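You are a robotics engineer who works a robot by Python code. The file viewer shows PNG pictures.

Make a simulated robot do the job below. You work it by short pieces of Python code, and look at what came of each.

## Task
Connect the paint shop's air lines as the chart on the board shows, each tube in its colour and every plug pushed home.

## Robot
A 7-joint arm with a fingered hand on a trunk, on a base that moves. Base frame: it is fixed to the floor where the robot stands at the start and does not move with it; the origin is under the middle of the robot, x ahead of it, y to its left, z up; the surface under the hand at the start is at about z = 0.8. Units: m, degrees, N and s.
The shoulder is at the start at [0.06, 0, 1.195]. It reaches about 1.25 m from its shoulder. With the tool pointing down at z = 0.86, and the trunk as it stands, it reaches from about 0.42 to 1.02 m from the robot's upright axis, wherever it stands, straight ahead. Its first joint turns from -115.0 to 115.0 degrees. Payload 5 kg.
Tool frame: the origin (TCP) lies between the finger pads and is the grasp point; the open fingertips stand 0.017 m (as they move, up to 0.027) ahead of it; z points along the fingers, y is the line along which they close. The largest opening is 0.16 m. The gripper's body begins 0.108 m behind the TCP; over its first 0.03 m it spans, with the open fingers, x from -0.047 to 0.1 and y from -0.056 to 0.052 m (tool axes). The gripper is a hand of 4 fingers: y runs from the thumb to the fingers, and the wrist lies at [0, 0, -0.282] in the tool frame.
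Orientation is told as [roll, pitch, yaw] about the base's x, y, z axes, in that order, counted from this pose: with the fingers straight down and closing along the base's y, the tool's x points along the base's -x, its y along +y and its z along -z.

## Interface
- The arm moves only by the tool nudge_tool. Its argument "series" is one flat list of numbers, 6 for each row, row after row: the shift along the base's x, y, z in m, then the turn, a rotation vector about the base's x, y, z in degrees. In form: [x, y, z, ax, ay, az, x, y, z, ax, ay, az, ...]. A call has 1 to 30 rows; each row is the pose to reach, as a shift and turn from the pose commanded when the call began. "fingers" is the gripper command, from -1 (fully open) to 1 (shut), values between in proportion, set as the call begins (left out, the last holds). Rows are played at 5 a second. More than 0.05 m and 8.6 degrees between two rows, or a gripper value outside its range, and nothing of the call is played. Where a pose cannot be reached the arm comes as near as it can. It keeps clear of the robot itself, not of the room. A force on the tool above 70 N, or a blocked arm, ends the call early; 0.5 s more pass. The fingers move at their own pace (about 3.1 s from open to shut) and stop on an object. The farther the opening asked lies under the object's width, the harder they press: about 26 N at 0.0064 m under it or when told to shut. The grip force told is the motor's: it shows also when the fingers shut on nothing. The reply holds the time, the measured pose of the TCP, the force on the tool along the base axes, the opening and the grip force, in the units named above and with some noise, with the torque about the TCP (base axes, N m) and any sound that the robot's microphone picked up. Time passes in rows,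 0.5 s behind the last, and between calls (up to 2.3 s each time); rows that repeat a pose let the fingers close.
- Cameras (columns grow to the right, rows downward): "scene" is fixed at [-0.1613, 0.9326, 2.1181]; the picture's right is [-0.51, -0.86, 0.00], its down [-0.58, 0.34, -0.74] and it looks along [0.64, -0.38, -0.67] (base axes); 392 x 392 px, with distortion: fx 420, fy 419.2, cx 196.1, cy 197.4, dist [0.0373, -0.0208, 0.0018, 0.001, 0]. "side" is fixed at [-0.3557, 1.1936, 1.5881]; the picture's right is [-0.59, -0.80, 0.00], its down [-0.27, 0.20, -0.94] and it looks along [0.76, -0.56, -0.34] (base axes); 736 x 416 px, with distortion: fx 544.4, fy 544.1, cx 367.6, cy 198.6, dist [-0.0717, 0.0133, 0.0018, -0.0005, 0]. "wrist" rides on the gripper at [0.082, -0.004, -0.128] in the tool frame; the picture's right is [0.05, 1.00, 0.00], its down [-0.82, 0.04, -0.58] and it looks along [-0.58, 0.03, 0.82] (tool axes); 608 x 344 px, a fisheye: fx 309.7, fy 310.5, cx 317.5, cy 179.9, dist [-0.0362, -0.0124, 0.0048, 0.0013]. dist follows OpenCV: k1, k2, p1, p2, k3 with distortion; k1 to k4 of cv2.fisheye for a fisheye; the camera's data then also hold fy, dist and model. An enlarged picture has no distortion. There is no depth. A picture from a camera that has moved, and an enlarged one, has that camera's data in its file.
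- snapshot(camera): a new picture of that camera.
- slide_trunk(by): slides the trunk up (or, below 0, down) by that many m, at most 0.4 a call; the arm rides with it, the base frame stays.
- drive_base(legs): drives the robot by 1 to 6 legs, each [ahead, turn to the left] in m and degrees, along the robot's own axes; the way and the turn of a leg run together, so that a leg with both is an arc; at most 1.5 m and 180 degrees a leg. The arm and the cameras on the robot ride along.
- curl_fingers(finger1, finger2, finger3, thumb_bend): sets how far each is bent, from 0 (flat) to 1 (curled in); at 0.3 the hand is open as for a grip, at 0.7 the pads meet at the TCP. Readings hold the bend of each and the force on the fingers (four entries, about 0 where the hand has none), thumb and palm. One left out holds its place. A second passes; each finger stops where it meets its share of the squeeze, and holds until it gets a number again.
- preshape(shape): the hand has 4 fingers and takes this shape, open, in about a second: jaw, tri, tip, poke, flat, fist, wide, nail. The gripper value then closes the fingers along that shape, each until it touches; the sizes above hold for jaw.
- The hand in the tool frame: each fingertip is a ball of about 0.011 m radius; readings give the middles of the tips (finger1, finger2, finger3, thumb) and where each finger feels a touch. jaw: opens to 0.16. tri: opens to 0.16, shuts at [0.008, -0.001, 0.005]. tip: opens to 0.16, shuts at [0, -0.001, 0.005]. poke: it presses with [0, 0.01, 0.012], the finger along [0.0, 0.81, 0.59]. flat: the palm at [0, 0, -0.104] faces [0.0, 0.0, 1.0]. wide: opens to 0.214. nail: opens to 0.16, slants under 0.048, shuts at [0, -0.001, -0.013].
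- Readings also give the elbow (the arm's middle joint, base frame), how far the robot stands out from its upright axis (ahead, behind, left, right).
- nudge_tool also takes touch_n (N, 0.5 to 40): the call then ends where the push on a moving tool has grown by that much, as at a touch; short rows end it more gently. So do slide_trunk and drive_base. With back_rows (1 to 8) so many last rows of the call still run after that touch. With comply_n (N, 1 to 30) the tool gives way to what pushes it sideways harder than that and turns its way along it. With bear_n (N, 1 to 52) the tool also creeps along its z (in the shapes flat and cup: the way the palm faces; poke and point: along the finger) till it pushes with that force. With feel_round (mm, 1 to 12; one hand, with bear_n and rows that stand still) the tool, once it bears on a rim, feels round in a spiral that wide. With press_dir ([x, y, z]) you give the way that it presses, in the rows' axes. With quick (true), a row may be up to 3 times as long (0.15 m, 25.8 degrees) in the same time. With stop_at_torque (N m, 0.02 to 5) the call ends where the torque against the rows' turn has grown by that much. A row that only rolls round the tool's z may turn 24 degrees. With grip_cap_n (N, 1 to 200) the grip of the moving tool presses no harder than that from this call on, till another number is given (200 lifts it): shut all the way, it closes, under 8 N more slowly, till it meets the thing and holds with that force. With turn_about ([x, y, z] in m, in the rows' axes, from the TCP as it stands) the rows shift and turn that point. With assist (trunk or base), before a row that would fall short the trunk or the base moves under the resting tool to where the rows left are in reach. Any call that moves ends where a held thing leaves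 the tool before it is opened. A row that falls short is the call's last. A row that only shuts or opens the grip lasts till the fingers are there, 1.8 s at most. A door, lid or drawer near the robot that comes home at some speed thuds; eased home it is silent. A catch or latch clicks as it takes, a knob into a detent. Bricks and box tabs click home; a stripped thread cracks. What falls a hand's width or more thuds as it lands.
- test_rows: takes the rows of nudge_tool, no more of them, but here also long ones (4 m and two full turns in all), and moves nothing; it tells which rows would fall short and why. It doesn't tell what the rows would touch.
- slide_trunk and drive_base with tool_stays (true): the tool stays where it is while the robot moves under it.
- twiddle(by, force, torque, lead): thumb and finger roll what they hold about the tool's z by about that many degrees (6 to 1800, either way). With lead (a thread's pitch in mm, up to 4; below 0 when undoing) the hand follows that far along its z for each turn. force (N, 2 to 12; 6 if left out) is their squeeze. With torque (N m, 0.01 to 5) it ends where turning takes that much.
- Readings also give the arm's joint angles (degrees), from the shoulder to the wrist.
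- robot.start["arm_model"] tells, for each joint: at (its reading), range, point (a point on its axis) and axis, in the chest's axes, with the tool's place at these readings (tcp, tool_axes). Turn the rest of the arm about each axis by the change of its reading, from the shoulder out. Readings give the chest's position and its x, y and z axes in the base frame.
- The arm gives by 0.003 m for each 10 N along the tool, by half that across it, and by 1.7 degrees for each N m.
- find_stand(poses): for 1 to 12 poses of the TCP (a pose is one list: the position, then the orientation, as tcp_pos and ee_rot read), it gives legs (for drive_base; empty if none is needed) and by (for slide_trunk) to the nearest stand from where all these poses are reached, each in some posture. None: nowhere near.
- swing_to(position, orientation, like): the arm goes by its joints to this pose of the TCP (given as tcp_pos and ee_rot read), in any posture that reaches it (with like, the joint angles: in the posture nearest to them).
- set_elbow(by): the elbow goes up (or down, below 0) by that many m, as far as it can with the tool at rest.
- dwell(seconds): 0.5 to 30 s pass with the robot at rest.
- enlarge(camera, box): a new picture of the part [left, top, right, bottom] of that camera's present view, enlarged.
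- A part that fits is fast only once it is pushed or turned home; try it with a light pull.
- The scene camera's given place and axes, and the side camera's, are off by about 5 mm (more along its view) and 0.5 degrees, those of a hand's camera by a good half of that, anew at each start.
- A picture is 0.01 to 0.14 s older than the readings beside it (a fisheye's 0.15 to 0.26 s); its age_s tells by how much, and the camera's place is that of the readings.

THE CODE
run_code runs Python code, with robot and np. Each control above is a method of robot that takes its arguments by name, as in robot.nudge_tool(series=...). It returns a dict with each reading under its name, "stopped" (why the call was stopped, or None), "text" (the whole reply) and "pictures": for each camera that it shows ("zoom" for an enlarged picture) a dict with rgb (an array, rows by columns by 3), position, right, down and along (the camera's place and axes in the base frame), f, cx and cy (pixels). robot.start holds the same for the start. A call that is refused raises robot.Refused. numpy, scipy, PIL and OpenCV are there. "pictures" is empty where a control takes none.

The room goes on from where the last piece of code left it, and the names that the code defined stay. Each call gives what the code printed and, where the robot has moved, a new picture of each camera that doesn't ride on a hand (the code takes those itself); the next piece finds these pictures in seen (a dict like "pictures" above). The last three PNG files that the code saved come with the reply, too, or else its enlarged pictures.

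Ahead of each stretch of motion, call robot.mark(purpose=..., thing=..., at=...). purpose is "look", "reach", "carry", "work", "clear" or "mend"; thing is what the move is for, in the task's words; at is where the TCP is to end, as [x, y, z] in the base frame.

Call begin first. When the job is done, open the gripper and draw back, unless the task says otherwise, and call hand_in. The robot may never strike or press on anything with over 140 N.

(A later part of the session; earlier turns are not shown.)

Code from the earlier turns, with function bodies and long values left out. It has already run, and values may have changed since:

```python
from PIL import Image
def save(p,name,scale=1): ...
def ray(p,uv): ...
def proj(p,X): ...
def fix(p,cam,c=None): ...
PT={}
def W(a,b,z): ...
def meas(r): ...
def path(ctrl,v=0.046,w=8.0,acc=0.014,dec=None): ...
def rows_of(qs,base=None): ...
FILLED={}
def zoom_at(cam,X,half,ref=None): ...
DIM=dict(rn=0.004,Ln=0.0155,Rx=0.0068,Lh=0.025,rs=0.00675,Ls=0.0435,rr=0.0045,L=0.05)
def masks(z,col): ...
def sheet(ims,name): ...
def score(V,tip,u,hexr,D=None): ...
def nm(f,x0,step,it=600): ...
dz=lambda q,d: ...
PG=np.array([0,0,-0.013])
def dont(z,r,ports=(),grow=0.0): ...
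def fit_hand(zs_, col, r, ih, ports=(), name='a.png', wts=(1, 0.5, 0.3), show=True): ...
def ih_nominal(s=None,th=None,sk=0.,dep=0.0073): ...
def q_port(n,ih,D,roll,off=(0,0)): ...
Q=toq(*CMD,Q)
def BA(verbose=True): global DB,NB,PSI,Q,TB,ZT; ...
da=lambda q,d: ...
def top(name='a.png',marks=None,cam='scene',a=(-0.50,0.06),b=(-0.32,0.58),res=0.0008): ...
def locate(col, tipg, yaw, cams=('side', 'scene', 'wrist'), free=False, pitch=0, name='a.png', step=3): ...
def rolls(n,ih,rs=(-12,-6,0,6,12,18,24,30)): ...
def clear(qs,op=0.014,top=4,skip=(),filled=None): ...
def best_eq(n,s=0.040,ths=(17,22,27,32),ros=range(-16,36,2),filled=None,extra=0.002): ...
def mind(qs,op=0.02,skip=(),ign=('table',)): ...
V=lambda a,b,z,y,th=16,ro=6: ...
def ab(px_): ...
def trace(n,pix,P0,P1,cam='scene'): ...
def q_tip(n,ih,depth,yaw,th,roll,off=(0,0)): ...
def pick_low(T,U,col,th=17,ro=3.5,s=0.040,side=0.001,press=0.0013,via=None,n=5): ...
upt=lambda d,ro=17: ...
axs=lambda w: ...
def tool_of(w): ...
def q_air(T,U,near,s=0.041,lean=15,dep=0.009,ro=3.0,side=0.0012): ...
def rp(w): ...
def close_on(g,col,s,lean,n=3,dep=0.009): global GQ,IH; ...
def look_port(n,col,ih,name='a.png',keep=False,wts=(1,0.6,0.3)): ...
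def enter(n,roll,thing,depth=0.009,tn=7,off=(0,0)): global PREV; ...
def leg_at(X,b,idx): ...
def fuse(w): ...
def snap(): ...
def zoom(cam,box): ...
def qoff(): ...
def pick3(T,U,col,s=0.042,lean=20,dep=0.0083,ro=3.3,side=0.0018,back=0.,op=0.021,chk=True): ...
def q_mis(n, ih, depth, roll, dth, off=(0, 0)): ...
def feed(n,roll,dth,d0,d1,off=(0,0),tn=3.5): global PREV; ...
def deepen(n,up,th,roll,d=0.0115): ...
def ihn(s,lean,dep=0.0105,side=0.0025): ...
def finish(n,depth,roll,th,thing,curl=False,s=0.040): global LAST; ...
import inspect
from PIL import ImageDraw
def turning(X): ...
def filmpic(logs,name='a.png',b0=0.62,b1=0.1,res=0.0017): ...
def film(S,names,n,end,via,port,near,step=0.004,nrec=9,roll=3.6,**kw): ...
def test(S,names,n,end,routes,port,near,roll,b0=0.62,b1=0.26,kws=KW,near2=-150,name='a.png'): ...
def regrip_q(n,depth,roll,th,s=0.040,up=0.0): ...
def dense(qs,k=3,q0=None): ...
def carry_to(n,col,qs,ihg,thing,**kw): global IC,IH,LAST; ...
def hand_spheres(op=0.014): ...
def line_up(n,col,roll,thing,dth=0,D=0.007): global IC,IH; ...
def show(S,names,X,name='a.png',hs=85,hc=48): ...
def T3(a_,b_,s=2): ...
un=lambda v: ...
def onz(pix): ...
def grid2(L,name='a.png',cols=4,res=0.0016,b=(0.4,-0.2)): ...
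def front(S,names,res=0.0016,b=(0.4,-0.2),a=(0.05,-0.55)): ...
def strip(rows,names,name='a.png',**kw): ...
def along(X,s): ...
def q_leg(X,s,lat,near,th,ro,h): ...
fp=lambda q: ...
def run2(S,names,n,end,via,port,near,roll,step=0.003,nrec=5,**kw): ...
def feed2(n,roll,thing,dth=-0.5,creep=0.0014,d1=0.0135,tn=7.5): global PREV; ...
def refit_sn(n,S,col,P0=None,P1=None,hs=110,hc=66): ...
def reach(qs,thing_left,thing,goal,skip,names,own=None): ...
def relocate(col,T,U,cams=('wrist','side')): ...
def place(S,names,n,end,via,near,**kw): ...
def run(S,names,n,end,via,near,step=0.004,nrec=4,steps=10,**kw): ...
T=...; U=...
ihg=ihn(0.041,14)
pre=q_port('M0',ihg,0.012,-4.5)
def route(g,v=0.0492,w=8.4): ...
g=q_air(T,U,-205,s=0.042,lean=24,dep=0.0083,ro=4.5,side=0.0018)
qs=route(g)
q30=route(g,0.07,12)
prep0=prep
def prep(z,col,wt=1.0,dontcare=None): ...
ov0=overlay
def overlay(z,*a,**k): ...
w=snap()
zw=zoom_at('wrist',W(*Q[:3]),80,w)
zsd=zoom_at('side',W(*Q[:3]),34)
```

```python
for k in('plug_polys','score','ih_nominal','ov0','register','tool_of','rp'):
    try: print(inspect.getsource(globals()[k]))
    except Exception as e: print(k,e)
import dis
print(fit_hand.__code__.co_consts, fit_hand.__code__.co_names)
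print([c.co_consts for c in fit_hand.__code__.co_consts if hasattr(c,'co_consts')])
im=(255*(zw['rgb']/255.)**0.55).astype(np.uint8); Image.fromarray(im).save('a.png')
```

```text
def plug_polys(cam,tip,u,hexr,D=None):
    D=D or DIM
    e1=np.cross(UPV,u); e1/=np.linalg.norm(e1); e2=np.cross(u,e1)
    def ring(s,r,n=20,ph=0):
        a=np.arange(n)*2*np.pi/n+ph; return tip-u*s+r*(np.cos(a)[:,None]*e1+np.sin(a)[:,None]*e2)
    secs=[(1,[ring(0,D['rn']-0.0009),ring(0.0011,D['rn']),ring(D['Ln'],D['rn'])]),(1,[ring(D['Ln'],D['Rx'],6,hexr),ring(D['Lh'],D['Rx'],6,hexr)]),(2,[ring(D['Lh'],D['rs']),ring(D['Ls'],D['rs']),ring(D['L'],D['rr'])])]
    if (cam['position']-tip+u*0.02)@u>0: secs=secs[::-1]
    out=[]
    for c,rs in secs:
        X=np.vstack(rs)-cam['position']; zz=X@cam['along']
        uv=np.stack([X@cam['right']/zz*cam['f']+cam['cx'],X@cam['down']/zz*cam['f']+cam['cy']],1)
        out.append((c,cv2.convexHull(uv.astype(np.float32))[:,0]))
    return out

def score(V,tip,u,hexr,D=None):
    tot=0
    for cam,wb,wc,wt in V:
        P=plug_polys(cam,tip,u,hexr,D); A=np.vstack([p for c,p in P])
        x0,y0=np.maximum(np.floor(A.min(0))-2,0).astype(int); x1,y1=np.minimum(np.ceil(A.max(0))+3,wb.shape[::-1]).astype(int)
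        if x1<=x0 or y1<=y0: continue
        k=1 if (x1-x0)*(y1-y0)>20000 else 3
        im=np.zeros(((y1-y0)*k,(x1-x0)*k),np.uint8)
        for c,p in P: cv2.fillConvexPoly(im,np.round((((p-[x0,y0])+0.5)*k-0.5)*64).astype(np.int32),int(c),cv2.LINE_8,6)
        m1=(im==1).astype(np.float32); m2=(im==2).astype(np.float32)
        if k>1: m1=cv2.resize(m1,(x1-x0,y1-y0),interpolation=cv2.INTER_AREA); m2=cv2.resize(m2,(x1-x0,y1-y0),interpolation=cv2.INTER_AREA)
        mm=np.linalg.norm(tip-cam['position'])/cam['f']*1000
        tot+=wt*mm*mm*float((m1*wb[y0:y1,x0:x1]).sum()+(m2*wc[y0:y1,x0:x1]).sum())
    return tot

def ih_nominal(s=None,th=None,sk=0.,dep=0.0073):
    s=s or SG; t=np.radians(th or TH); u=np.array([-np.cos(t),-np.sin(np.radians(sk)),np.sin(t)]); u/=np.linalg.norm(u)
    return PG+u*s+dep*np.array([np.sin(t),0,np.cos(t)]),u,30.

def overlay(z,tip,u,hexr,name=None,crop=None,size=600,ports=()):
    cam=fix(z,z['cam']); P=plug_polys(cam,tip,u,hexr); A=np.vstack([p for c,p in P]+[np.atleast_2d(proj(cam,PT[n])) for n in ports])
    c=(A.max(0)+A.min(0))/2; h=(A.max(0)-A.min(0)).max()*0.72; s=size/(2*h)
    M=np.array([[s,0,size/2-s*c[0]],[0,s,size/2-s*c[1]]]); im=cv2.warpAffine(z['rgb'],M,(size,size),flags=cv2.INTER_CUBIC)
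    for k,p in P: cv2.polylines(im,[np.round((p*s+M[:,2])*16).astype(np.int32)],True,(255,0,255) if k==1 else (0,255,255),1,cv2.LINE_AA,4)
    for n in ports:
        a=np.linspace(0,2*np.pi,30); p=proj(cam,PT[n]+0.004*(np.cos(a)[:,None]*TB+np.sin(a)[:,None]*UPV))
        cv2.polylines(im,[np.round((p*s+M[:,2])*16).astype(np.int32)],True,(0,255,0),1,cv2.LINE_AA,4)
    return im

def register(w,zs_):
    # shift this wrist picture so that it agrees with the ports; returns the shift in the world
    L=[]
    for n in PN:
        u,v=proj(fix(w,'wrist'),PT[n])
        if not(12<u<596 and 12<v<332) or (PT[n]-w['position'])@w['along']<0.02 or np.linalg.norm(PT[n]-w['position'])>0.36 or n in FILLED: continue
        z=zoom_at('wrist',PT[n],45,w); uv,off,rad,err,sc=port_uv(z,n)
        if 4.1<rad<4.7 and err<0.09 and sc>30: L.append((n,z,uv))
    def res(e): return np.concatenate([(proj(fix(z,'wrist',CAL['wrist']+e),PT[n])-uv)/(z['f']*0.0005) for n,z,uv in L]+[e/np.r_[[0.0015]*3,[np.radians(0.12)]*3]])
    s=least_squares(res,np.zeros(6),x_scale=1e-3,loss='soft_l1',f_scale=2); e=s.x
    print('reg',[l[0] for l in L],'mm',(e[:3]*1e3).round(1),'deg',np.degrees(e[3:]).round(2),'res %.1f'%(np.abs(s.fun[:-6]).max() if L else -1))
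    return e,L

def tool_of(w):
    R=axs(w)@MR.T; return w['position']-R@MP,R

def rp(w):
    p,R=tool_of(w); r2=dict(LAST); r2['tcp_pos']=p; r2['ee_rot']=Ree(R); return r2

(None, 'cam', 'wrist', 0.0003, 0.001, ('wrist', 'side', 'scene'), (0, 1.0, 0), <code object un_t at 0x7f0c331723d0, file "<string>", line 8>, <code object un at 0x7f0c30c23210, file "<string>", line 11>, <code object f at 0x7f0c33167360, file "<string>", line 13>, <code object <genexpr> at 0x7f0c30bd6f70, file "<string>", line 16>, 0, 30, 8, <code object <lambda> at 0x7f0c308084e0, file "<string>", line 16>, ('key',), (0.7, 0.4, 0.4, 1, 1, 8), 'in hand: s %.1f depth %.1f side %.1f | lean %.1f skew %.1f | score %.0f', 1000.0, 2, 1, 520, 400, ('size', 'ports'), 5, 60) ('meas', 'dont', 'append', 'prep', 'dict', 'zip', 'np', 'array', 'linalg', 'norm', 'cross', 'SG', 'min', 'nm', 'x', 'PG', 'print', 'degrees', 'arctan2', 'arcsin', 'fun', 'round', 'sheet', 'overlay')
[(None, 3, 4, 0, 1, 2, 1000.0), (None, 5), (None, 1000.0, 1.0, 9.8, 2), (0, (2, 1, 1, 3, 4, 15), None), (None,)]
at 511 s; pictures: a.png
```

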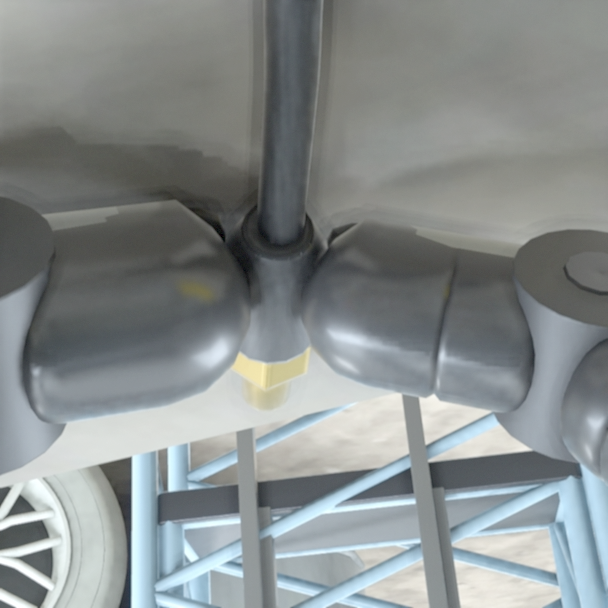

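```python
print(DIM)
def rim_pt(cam,T,U,r):
    c=T-U*DIM['L']; n=cam['position']-c; n=un(n-U*(n@U)); return c+n*r
fh0=fit_hand; CLICK=[None]
def fit_k(zs_,col,r,ih,ports=(),name='a.png',wts=(1,0.5,0.3),show=True):
    p,R=meas(r); Vv=[prep(z,col,dict(zip(('wrist','side','scene'),wts))[z['cam']],dont(z,r,ports,0.0003 if z['cam']=='wrist' else 0.001)) for z in zs_]
    cam=Vv[0][0]; t0,u0,_=ih; s0=(t0-PG)@u0; l0=np.degrees(np.arctan2(u0[2],-u0[0]))
    def un_t(x):
        t,u,_=ih_nominal(x[0]/1e3,x[1],x[2],dep=x[3]/1e3); return t+np.array([0,-x[4]/1e3,0]),u
    def f(x):
        t,u=un_t(x); T,U=p+R@t,R@u; c=-score(Vv,T,U,np.radians(x[5]))+0.8*(x[3]-9.5)**2+0.5*(x[4]-2.5)**2+0.1*(x[2]+0.5)**2
        if CLICK[0] is not None:
            X=rim_pt(cam,T,U,DIM['rr'])-cam['position']; d=axs(cam)@CLICK[0]; c+=12*(np.linalg.norm(np.cross(X,d))*1e3)**2
        return c
    b=min((nm(f,[s0*1e3,l0+dl,-0.5,9.5,2.5,h],[1.5,3,1.5,0.7,0.7,15]) for h in(0,30) for dl in(-6,0,6)),key=lambda r:r.fun); b=nm(f,b.x,[.7,1,1,.4,.4,8]); x=b.x
    t,u=un_t(x); T,U=p+R@t,R@u; print('in hand: s %.1f depth %.1f side %.1f | lean %.1f skew %.1f | score %.0f'%(x[0],x[3],x[4],x[1],x[2],-b.fun),'rim px',np.round(proj(cam,rim_pt(cam,T,U,DIM['rr']))))
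    global ZW; ZW=zs_[0]
    im=Image.fromarray((255*(ZW['rgb']/255.)**0.55).astype(np.uint8)); d=ImageDraw.Draw(im); q=proj(cam,rim_pt(cam,T,U,DIM['rr'])); d.line([(q[0]-45,q[1]),(q[0]-35,q[1])],fill=(255,0,0)); d.line([(q[0]+35,q[1]),(q[0]+45,q[1])],fill=(255,0,0)); im.save('c.png')
    sheet([overlay(z,T,U,np.radians(x[5]),size=520 if z['cam']=='wrist' else 400,ports=ports) for z in zs_],name)
    return (t,u,x[5]%60),(T,U,np.radians(x[5]))
def click(u,v): cam=fix(ZW,'wrist'); CLICK[0]=axs(cam).T@ray(cam,(u,v))[1]
def fit_hand(zs_,col,*a,**k): return (fit_k if col=='K' else fh0)(zs_,col,*a,**k)
_=fit_hand([zw,zsd],'K',rp(w),ihn(0.042,22),name='b.png')
_=fit_hand([zw],'K',rp(w),ihn(0.042,22),name='a.png')
click(280,259); IH,_=fit_hand([zw],'K',rp(w),ihn(0.042,22),name='a.png'); CLICK[0]=None
```

```text
{'rn': 0.004, 'Ln': 0.0155, 'Rx': 0.0068, 'Lh': 0.025, 'rs': 0.00675, 'Ls': 0.0435, 'rr': 0.0045, 'L': 0.05}
in hand: s 43.1 depth 7.5 side 2.7 | lean 23.8 skew -0.1 | score 116 rim px [277. 257.]
in hand: s 54.0 depth 9.8 side 2.7 | lean 29.0 skew 1.3 | score 22 rim px [275. 281.]
in hand: s 46.7 depth 9.3 side 2.3 | lean 25.4 skew 1.9 | score 13 rim px [279. 260.]
at 511 s; pictures: b.png, c.png, a.png
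```

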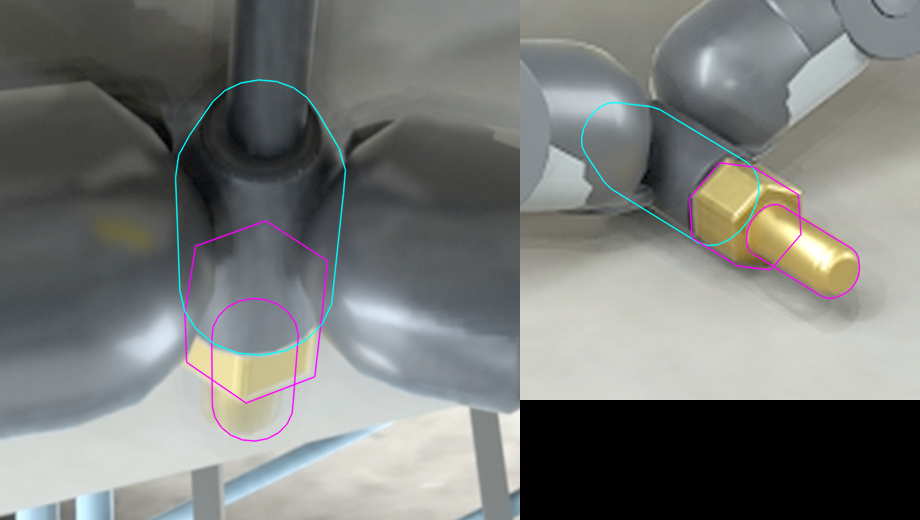

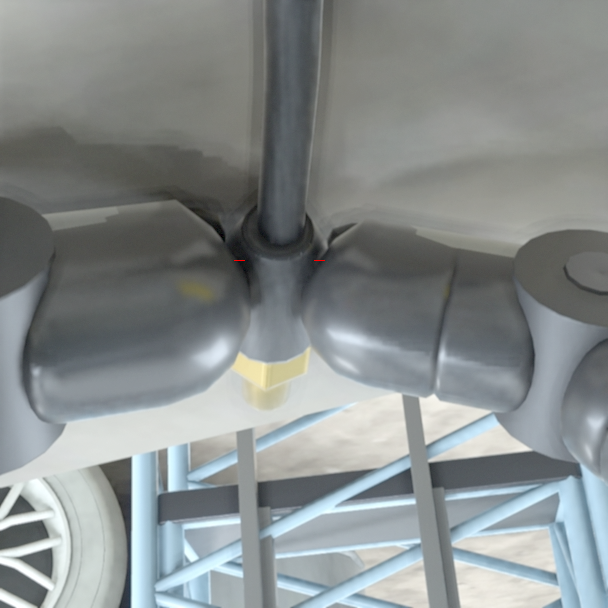

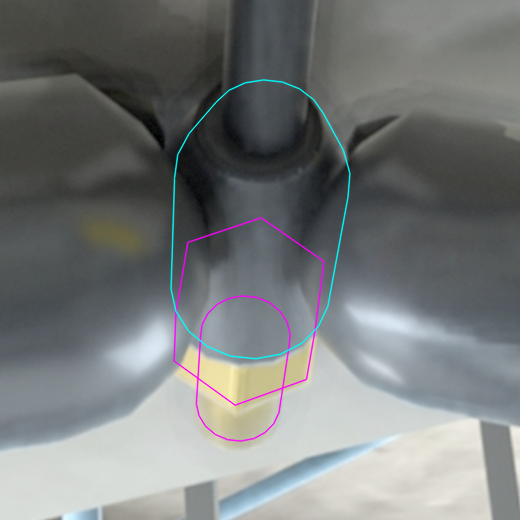

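```python
qs=route(Q.copy(),0.058,10); print(len(qs))
if len(qs)<=29: r=carry_to('M0','K',qs,ihg,'black tube to the manifold inlet',quick=True)
```

```text
29
t 517.7 stop: None | q [-0.0532  0.4735  0.9238] [-0.1 13.9 -4.3] | F(a,b,z) [-0.  -0.5 -0.3] | op 0.0021 grip 11.6 | J [-50.1, 64.6, 1.9, 54.8, -16.5, 52.6, -46.6]
    touch: [-, [-0.0014, 0.0049, -0.0019], -, [-0.0014, -0.008, -0.002]]
    joints allow a turn about the tool's z of: [250.0, -140.0]
[0.1, 10.5, 0.0, 0.0, 10.2, 0.0]
reg ['M0'] mm [ 1.3 -1.1  0.2] deg [ 0.02  0.03 -0.  ] res 0.1
in hand: s 46.5 depth 10.0 side 3.1 | lean 21.4 skew 0.2 | score 71 rim px [309. 185.]
tip from port (a,b,z) mm [-8.7  0.4 -7.4] yaw -0.8 pitch -7.4 | tool seen - cmd mm [-0.5  1.7 -2. ]
at 518 s; pictures: scene, side, c.png, a.png
```

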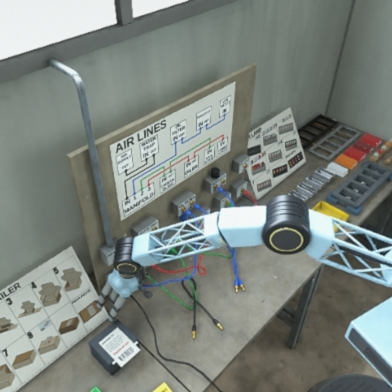

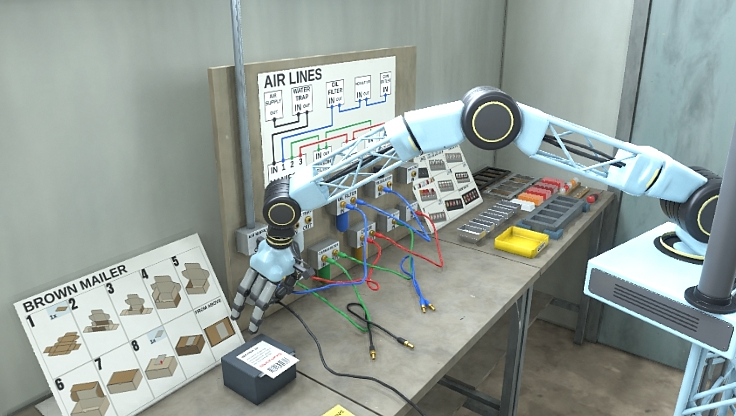

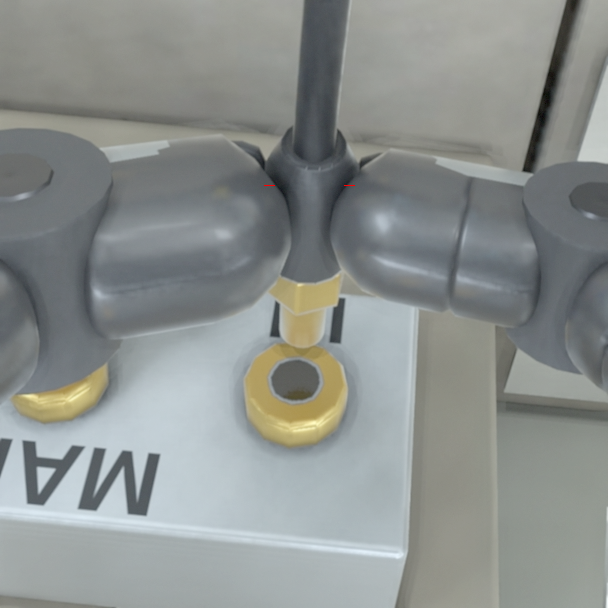

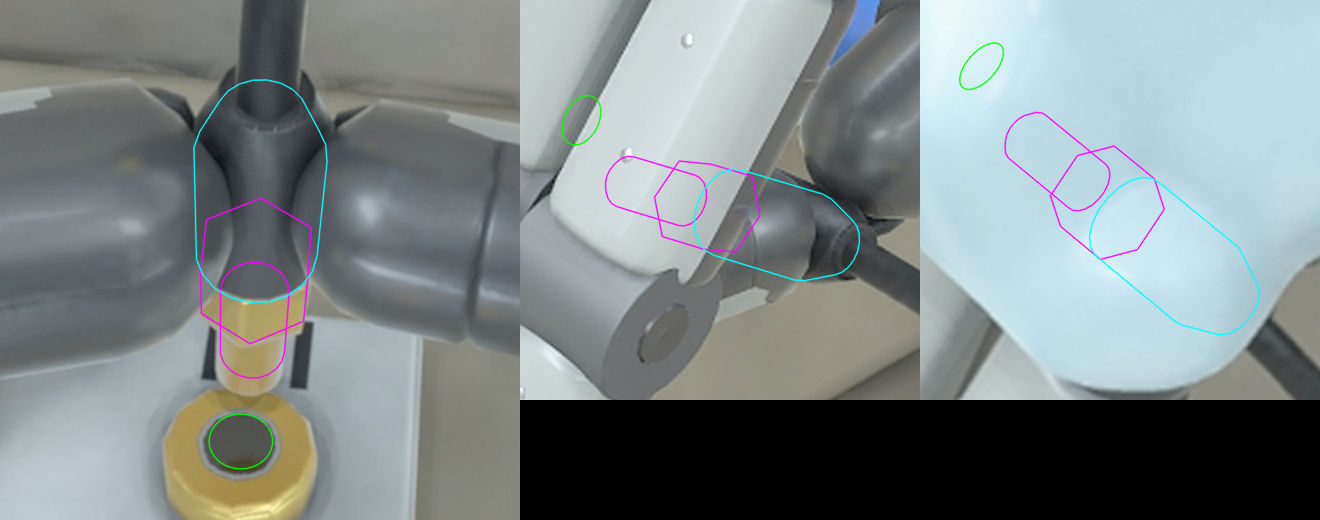

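```python
CLICK=[None,None,None]
def feats(cam,T,U):
    def rim(s,r):
        c=T-U*s; n=cam['position']-c; n=un(n-U*(n@U)); return c+n*r
    cands=np.array([rim(0,DIM['rn']-0.0009),rim(0.0011,DIM['rn'])]); e=un(np.cross(np.cross(U,T-cam['position']),T-cam['position'])); e=e*np.sign(e@U)
    return rim(DIM['L'],DIM['rr']),rim(DIM['Lh'],DIM['rs']),cands[np.argmax(cands@e)]
def fit_k(zs_,col,r,ih,ports=(),name='a.png',wts=(1,0.5,0.3),show=True):
    p,R=meas(r); Vv=[prep(z,col,dict(zip(('wrist','side','scene'),wts))[z['cam']],dont(z,r,ports,0.0003 if z['cam']=='wrist' else 0.001)) for z in zs_]
    cam=Vv[0][0]; t0,u0,_=ih; s0=(t0-PG)@u0; l0=np.degrees(np.arctan2(u0[2],-u0[0]))
    def un_t(x):
        t,u,_=ih_nominal(x[0]/1e3,x[1],x[2],dep=x[3]/1e3); return t+np.array([0,-x[4]/1e3,0]),u
    def f(x):
        t,u=un_t(x); T,U=p+R@t,R@u; c=-score(Vv,T,U,np.radians(x[5]))+PRI[1]*(x[3]-PRI[0])**2+0.5*(x[4]-2.5)**2+0.1*(x[2]+0.5)**2
        for X,k in zip(feats(cam,T,U),CLICK):
            if k is not None: c+=25*(np.linalg.norm(np.cross(X-cam['position'],axs(cam)@k))*1e3)**2
        return c
    b=min((nm(f,[s0*1e3,l0+dl,-0.5,9.5,2.5,h],[1.5,3,1.5,0.7,0.7,15]) for h in(0,30) for dl in(-6,0,6)),key=lambda r:r.fun); b=nm(f,b.x,[.7,1,1,.4,.4,8]); x=b.x
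    t,u=un_t(x); T,U=p+R@t,R@u; FP=np.array([proj(cam,X) for X in feats(cam,T,U)])
    print('in hand: s %.1f depth %.1f side %.1f | lean %.1f skew %.1f | score %.0f'%(x[0],x[3],x[4],x[1],x[2],-b.fun))
    global ZW,ZO; ZW=zs_[0]; c=FP.mean(0).round(); ZO=c-[100,130]; print('marks in c.png',np.round((FP-ZO+0.5)*3-0.5).tolist())
    im=Image.fromarray((255*(ZW['rgb']/255.)**0.6).astype(np.uint8)).crop((*ZO,*(ZO+[200,260]))).resize((600,780),Image.BICUBIC); d=ImageDraw.Draw(im)
    for q in (FP-ZO+0.5)*3-0.5: d.ellipse([q[0]-2,q[1]-2,q[0]+2,q[1]+2],fill=(255,0,0))
    im.save('c.png')
    sheet([overlay(z,T,U,np.radians(x[5]),size=520 if z['cam']=='wrist' else 400,ports=ports) for z in zs_],name)
    return (t,u,x[5]%60),(T,U,np.radians(x[5]))
PRI=[9.8,1.5]
def click(*pts,raw=False):
    cam=fix(ZW,'wrist'); CLICK[:]=[None if q is None else axs(cam).T@ray(cam,q if raw else (np.array(q)+0.5)/3-0.5+ZO)[1] for q in pts]
click((313,170),(307,282),(301,348),raw=True)
IH,IC=look_port('M0','K',ihg); CLICK[:]=[None]*3
```

```text
reg ['M0'] mm [ 1.3 -1.1  0.2] deg [ 0.02  0.03 -0.  ] res 0.1
in hand: s 42.4 depth 9.7 side 2.7 | lean 16.4 skew 1.0 | score 57
marks in c.png [[319.0, 100.0], [296.0, 444.0], [284.0, 633.0]]
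tip from port (a,b,z) mm [-11.5   0.8  -2.9] yaw -1.2 pitch -2.3 | tool seen - cmd mm [-0.5  1.7 -2. ]
at 518 s; pictures: c.png, a.png
```

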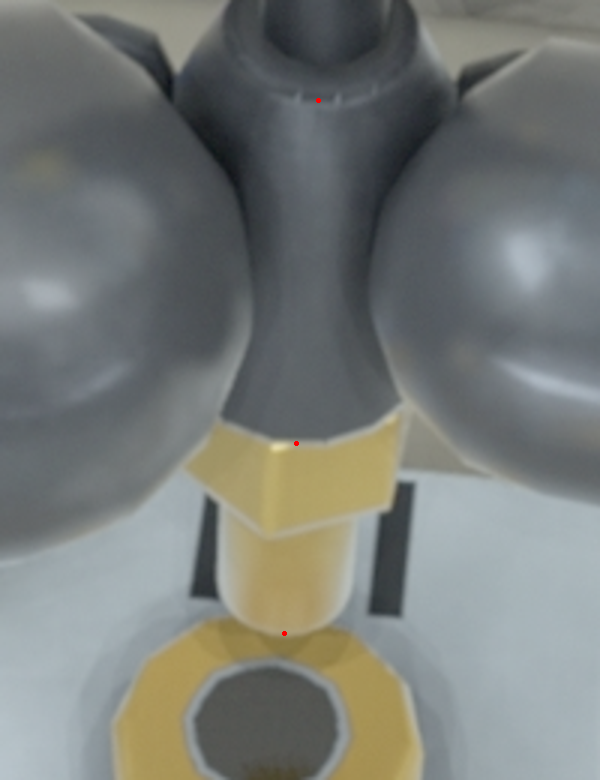

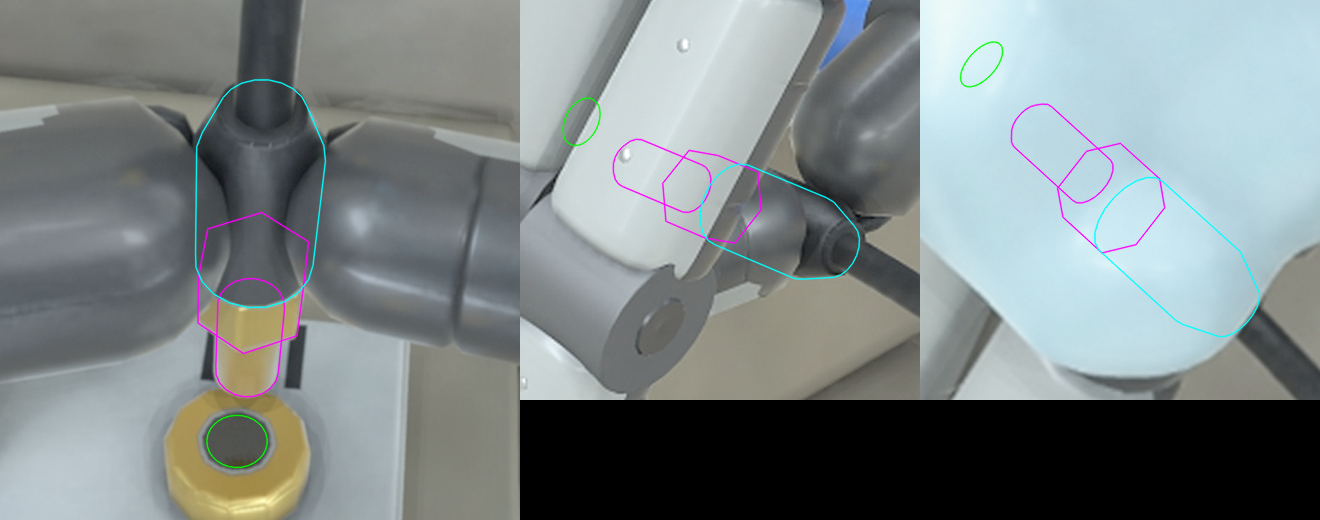

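```python
PRI[:]=[9.4,1.5]
r=line_up('M0','K',-5,'black plug into the manifold inlet',-1,D=0.006)
save({'rgb':(255*(zoom_at('side',PT['M0']-NB*0.05,20)['rgb']/255.)**0.6).astype(np.uint8)},'b.png')
```

```text
[-0.0478  0.472   0.9271  0.9975 15.322  -5.    ] th-plugM1 5@1, thtip-plugM1 6@1, f1-parcel 7@0, th-tubeM1 9@0
t 519.1 stop: None | q [-0.0479  0.4731  0.9262] [ 0.9 15.4 -5. ] | F(a,b,z) [ 0.5  0.4 -0.1] | op 0.0021 grip 11.9 | J [-50.5, 64.4, 1.2, 55.1, -17.5, 51.5, -46.8]
    touch: [-, [-0.0006, 0.0051, -0.0024], -, [-0.0019, -0.0079, -0.0012]]
    joints allow a turn about the tool's z of: [250.0, -140.0]
[0.1, 10.5, 0.0, 0.1, 10.1, 0.0]
reg ['M0'] mm [ 1.5 -0.8  0.2] deg [ 0.02  0.03 -0.  ] res 0.1
in hand: s 44.0 depth 9.5 side 2.7 | lean 19.6 skew 0.8 | score 38
marks in c.png [[316.0, 123.0], [298.0, 441.0], [288.0, 607.0]]
tip from port (a,b,z) mm [-5.1  0.3 -1.9] yaw -0.3 pitch -4.1 | tool seen - cmd mm [-0.5  2.2 -1.7]
at 519 s; pictures: scene, side, c.png, a.png, b.png
```

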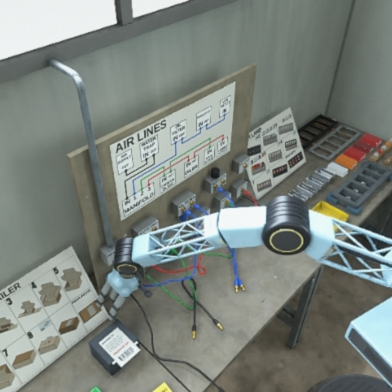

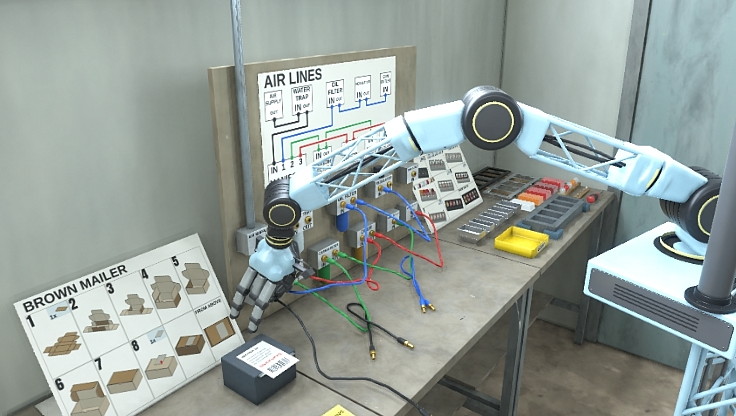

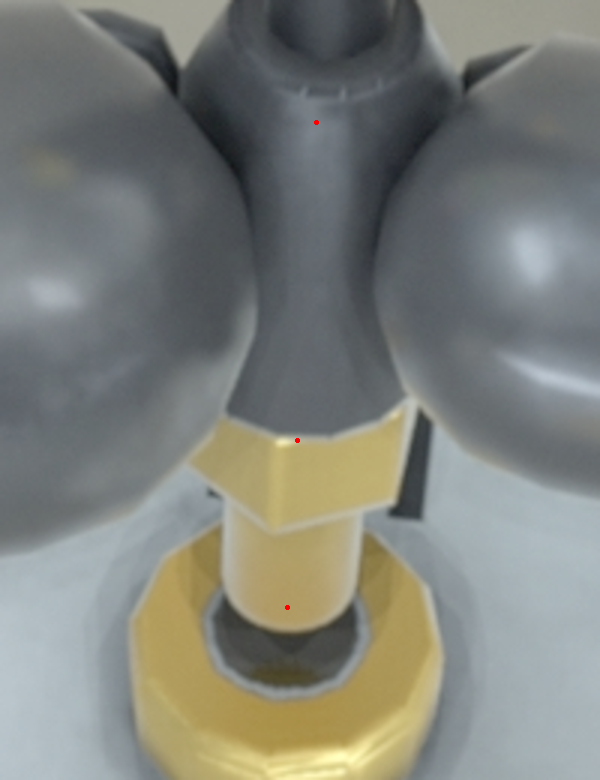

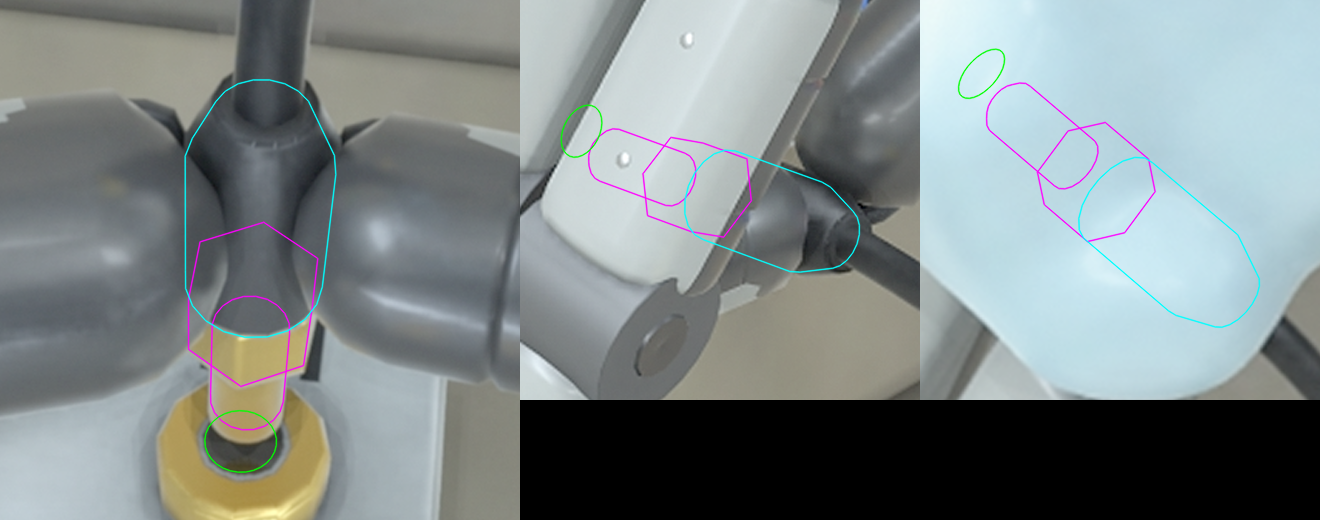

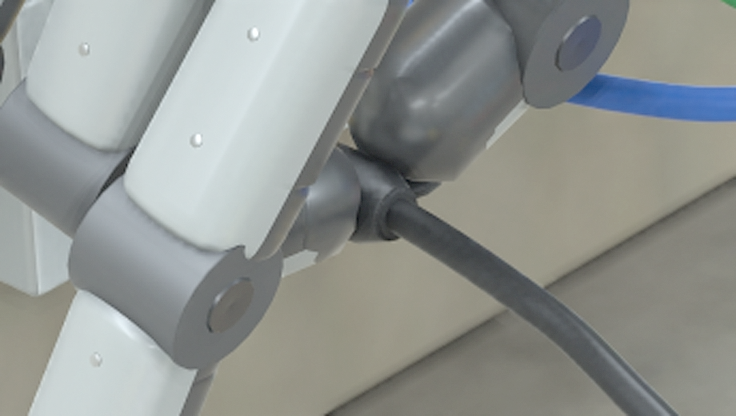

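```python
click((324,96),(304,437),(290,632)); IH,IC=look_port('M0','K',IH); CLICK[:]=[None]*3
```

```text
reg ['M0'] mm [ 1.5 -0.9  0.2] deg [ 0.02  0.03 -0.  ] res 0.1
in hand: s 42.4 depth 9.7 side 2.6 | lean 16.3 skew 0.8 | score 35
marks in c.png [[319.0, 99.0], [298.0, 444.0], [286.0, 634.0]]
tip from port (a,b,z) mm [-6.   0.4  0.3] yaw -0.1 pitch -0.8 | tool seen - cmd mm [-0.5  2.1 -1.9]
at 519 s; pictures: c.png, a.png
```

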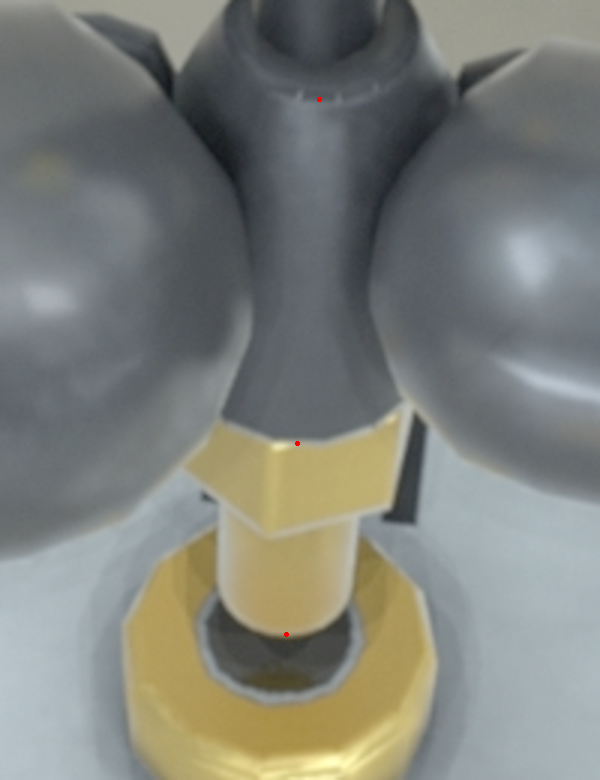

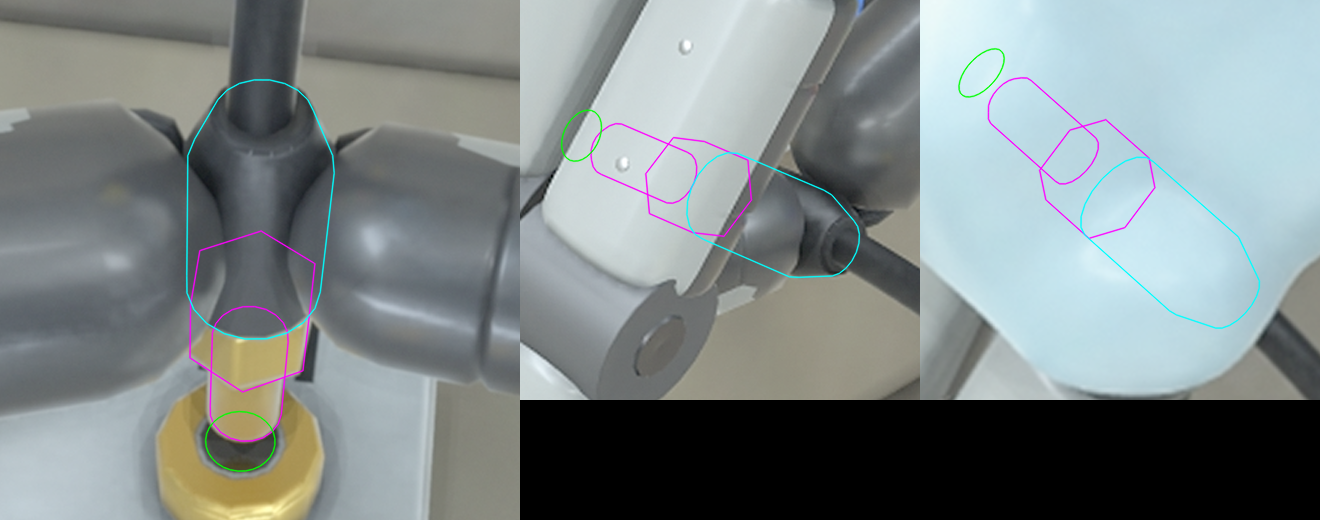

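```python
r=feed2('M0',-5,'black plug into the manifold inlet',dth=0,creep=0.0002)
```

```text
D0 0.0060 11 th-plugM1 4@10, thtip-plugM1 5@10, f1-parcel 5@0
t 521.8 stop: None | q [-0.0315  0.4724  0.9243] [ 0.9 16.1 -4.9] | F(a,b,z) [-6.7 -1.4 -0.7] | op 0.0021 grip 25.9 | J [-50.0, 66.4, 1.2, 51.5, -17.7, 52.5, -47.7]
    touch: [-, [-0.0024, 0.0054, -0.0023], -, [-0.0036, -0.0087, -0.002]]
    joints allow a turn about the tool's z of: [250.0, -140.0]
[0.1, 21.2, 0.0, 0.1, 21.6, 0.0]
   tip by readings mm [10.4  0.3 -1.2] yaw 0.0 pitch -0.2
at 522 s; pictures: scene, side, b.png
```

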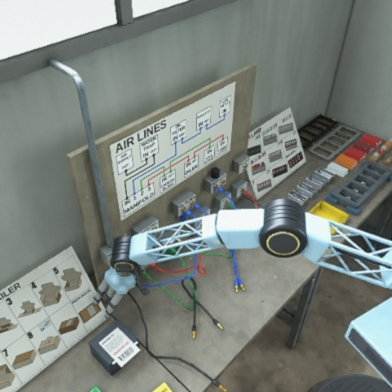

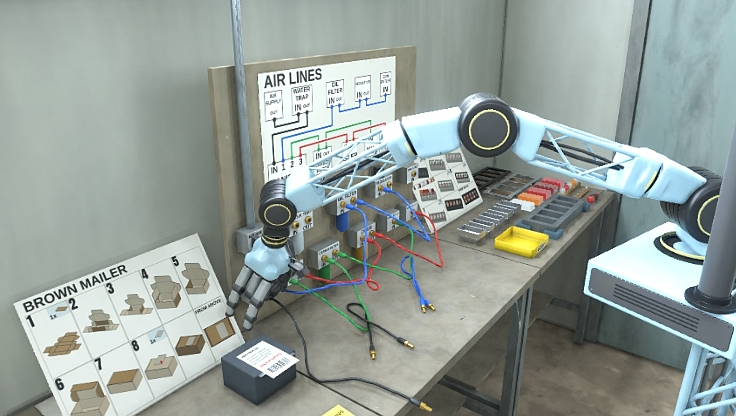

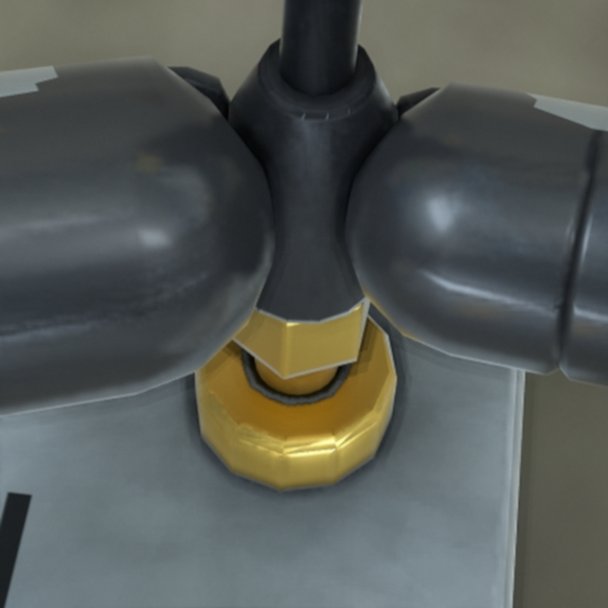

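```python
ok=None
for th,ro in((17,-19),(20,-19),(17,-17)):
    a_,b_=regrip_q('M0',0.0103,ro,th),regrip_q('M0',0.0175,ro,th)
    print(th,ro,clear(dense([a_],6),0.02,3,('M0',)),'|',clear([a_,b_],0.012,5,('M0',)))
a_,b_=regrip_q('M0',0.0103,-19,17),regrip_q('M0',0.0175,-19,17)
if min(mind([a_,b_],0.012,('M0',)),mind(dense([a_],6),0.02,('M0',)))>0.0015: r=finish('M0',0.0103,-19,17,'black plug in the manifold inlet')
```

```text
17 -19 th-plugM1 3@2, thtip-plugM1 3@3, th-tubeM1 7@5 | f3-sign6 -0@1, f3-sign7 0@1, th-plugM1 3@1, thtip-plugM1 4@1, f3-sign8 7@1
20 -19 th-plugM1 2@3, thtip-plugM1 3@3, f1-parcel 6@5 | f3-sign7 -0@1, f3-sign6 1@1, th-plugM1 3@0, thtip-plugM1 4@0, f1-parcel 6@0
17 -17 th-plugM1 1@5, thtip-plugM1 2@5, th-tubeM1 6@5 | f3-sign7 0@1, th-plugM1 2@0, thtip-plugM1 3@0, f3-sign6 3@1, th-tubeM1 6@0
at 522 s; pictures: none, as the robot has not moved
```

```python
print(clear(a_,0.012,4,('M0',)),'|',clear(b_,0.016,4,('M0',)))
r=finish('M0',0.0103,-19,17,'black plug in the manifold inlet',curl=True,s=0.0405); print(r['fingertips'])
_=top('t0.png')
```

```text
th-plugM1 3@0, thtip-plugM1 4@0, f3-sign6 4@0, f3-sign7 7@0 | th-plugM1 3@0, thtip-plugM1 4@0, f3-sign7 7@0, body-portAS 8@0
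offset [-0.5  2.  -1.8]
thtip-plugM1 3@0, th-plugM1 4@0, thtip-tubeM1 7@0 | home f3-sign7 1@0, f3-sign6 1@0, th-plugM1 4@0
t 525.6 stop: None | q [-0.0309  0.4723  0.9163] [ -0.3  17.2 -18.7] | F(a,b,z) [-0.1 -0.5  0.1] | op 0.021 grip 0.1 | J [-55.2, 74.1, -4.6, 38.1, -22.6, 66.8, -45.9]
    joints allow a turn about the tool's z of: [230.0, -130.0]
t 527.4 stop: None | q [-0.0309  0.4723  0.9149] [ -0.3  17.2 -18.7] | F(a,b,z) [ 0.6  0.  -0.7] | op 0.0078 grip 26.0 | J [-55.2, 74.0, -4.6, 38.3, -22.6, 66.6, -45.8]
    mean force: [0.37, -0.03, 0.07]
    touch: [-, [0.0006, 0.0063, -0.0123], -, [0.0015, -0.0084, -0.0119]]
    joints allow a turn about the tool's z of: [230.0, -130.0]
[0.0, 20.9, 0.1, 0.1, 21.0, 0.0] [0.0, 0.0124, -0.0129] [0.0001, -0.0169, -0.0153]
t 530.2 stop: None | q [-0.0236  0.4727  0.9149] [ -0.3  17.2 -18.7] | F(a,b,z) [-20.   -3.9   2.1] | op 0.1308 grip 23.0 | J [-54.7, 75.9, -4.4, 34.5, -22.4, 68.3, -46.8]
    touch: [-, [0.0009, 0.006, -0.0118], -, [0.0, -0.0077, -0.0116]]
    joints allow a turn about the tool's z of: [230.0, -130.0]
    heard: snap
[0.0, 21.5, 0.0, 0.0, 26.0, 0.0]
t 531.3 stop: None | q [-0.0257  0.4708  0.9153] [ -0.2  17.2 -18.7] | F(a,b,z) [7.2 1.7 0. ] | op 0.1311 grip 21.4 | J [-54.9, 74.8, -4.5, 36.5, -22.6, 67.4, -46.4]
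    touch: [-, [0.0005, 0.0061, -0.0114], -, [0.002, -0.0081, -0.0121]]
    joints allow a turn about the tool's z of: [230.0, -130.0]
SNAPPED
[[0.0299, 0.1257, -0.0158], [-0.0001, 0.0139, -0.0118], [-0.0296, 0.1241, -0.0147], [0.0001, -0.0169, -0.0153]]
at 531 s; pictures: scene, side, b.png, t0.png
```

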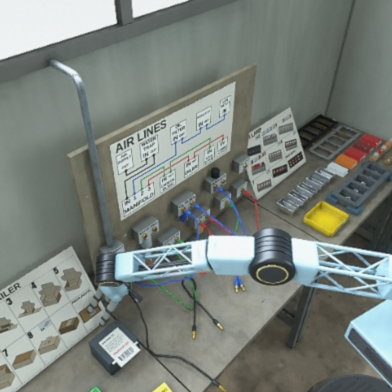

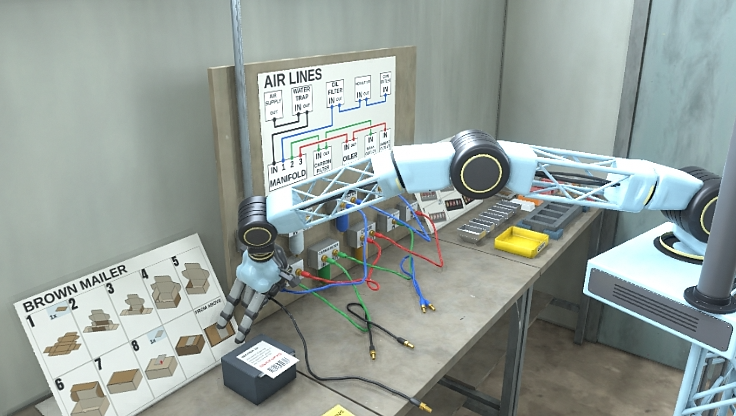

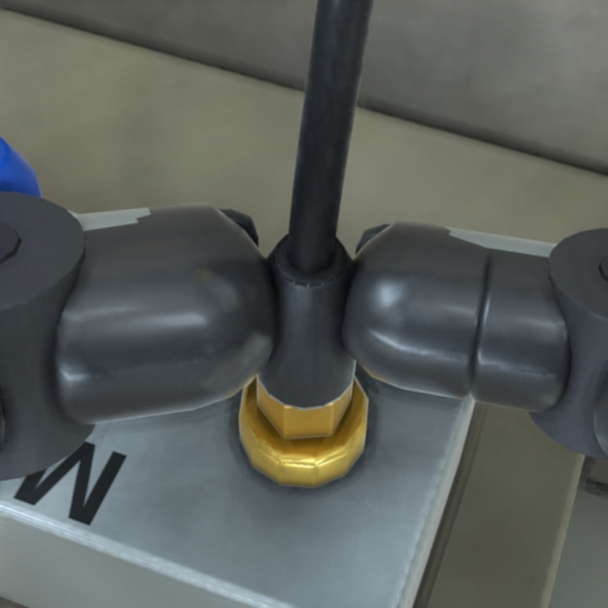

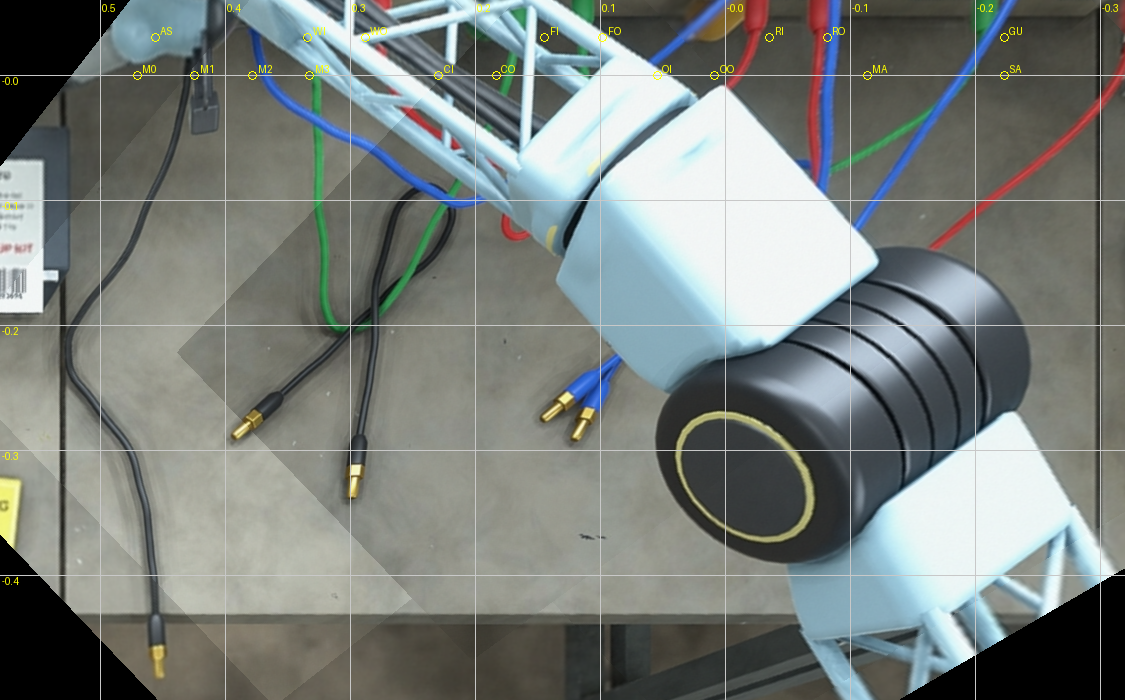

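```python
FILLED['M0']='K'
t_=np.array(ab((160,677))); T,U,H=locate('K',(t_[0],t_[1],0.80),-177,cams=('side','scene'),free=True,pitch=-10,name='b.png')
X=W(-0.44,0.455,0.805); zs=zoom_at('side',X,48); zc=zoom_at('scene',X,26); save(zs,'a.png'); save(zc,'c.png',2)
best_eq('WO'); rolls('WO',ihn(0.041,12),(-6,0,6,12,18,24,30))
```

```text
K tip [-0.4792  0.4481  0.7925] yaw -172.3 pitch -11.4 score 558
WO th 17 best roll 34 f3-blkWT 16@0, thtip-blkWT 20@0, f2tip-portWI 20@0 | ok [12, 14, 16, 18, 20, 22, 24, 26, 28, 30, 32, 34]
WO th 22 best roll 34 f3-blkWT 16@0, thtip-blkWT 20@0, f2tip-portWI 20@0 | ok [10, 12, 14, 16, 18, 20, 22, 24, 26, 28, 30, 32, 34]
WO th 27 best roll 34 f3-blkWT 18@0, thtip-blkWT 20@0, f2tip-portWI 20@0 | ok [10, 12, 14, 16, 18, 20, 22, 24, 26, 28, 30, 32, 34]
WO th 32 best roll 34 f3-blkWT 19@0, thtip-blkWT 20@0, f2tip-portWI 20@0 | ok [8, 10, 12, 14, 16, 18, 20, 22, 24, 26, 28, 30, 32, 34]
WO -6 f3-blkAS -3@0, f3-blkWT 14@0, f2-portWI 16@0, f2tip-portWI 17@0
WO 0 f3-blkAS -2@0, f2-portWI 17@0, f3-blkWT 17@0, f2tip-portWI 18@0
WO 6 f3-blkAS -0@0, f3-blkWT 14@0, f2-portWI 18@0, f2tip-portWI 19@0
WO 12 f3-blkAS 9@0, f3-blkWT 15@0, f2-portWI 20@0, f2tip-portWI 21@0
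WO 18 f3-blkWT 15@0, f3-blkAS 20@0, thtip-blkWT 23@0, f2-portWI 23@0
WO 24 f3-blkWT 13@0, thtip-blkWT 23@0, f2tip-blkWT 24@0, f2-blkWT 24@0
WO 30 f3-blkWT 15@0, thtip-blkWT 23@0, f2tip-blkWT 24@0, f2-blkWT 25@0
at 531 s; pictures: b.png, a.png, c.png
```

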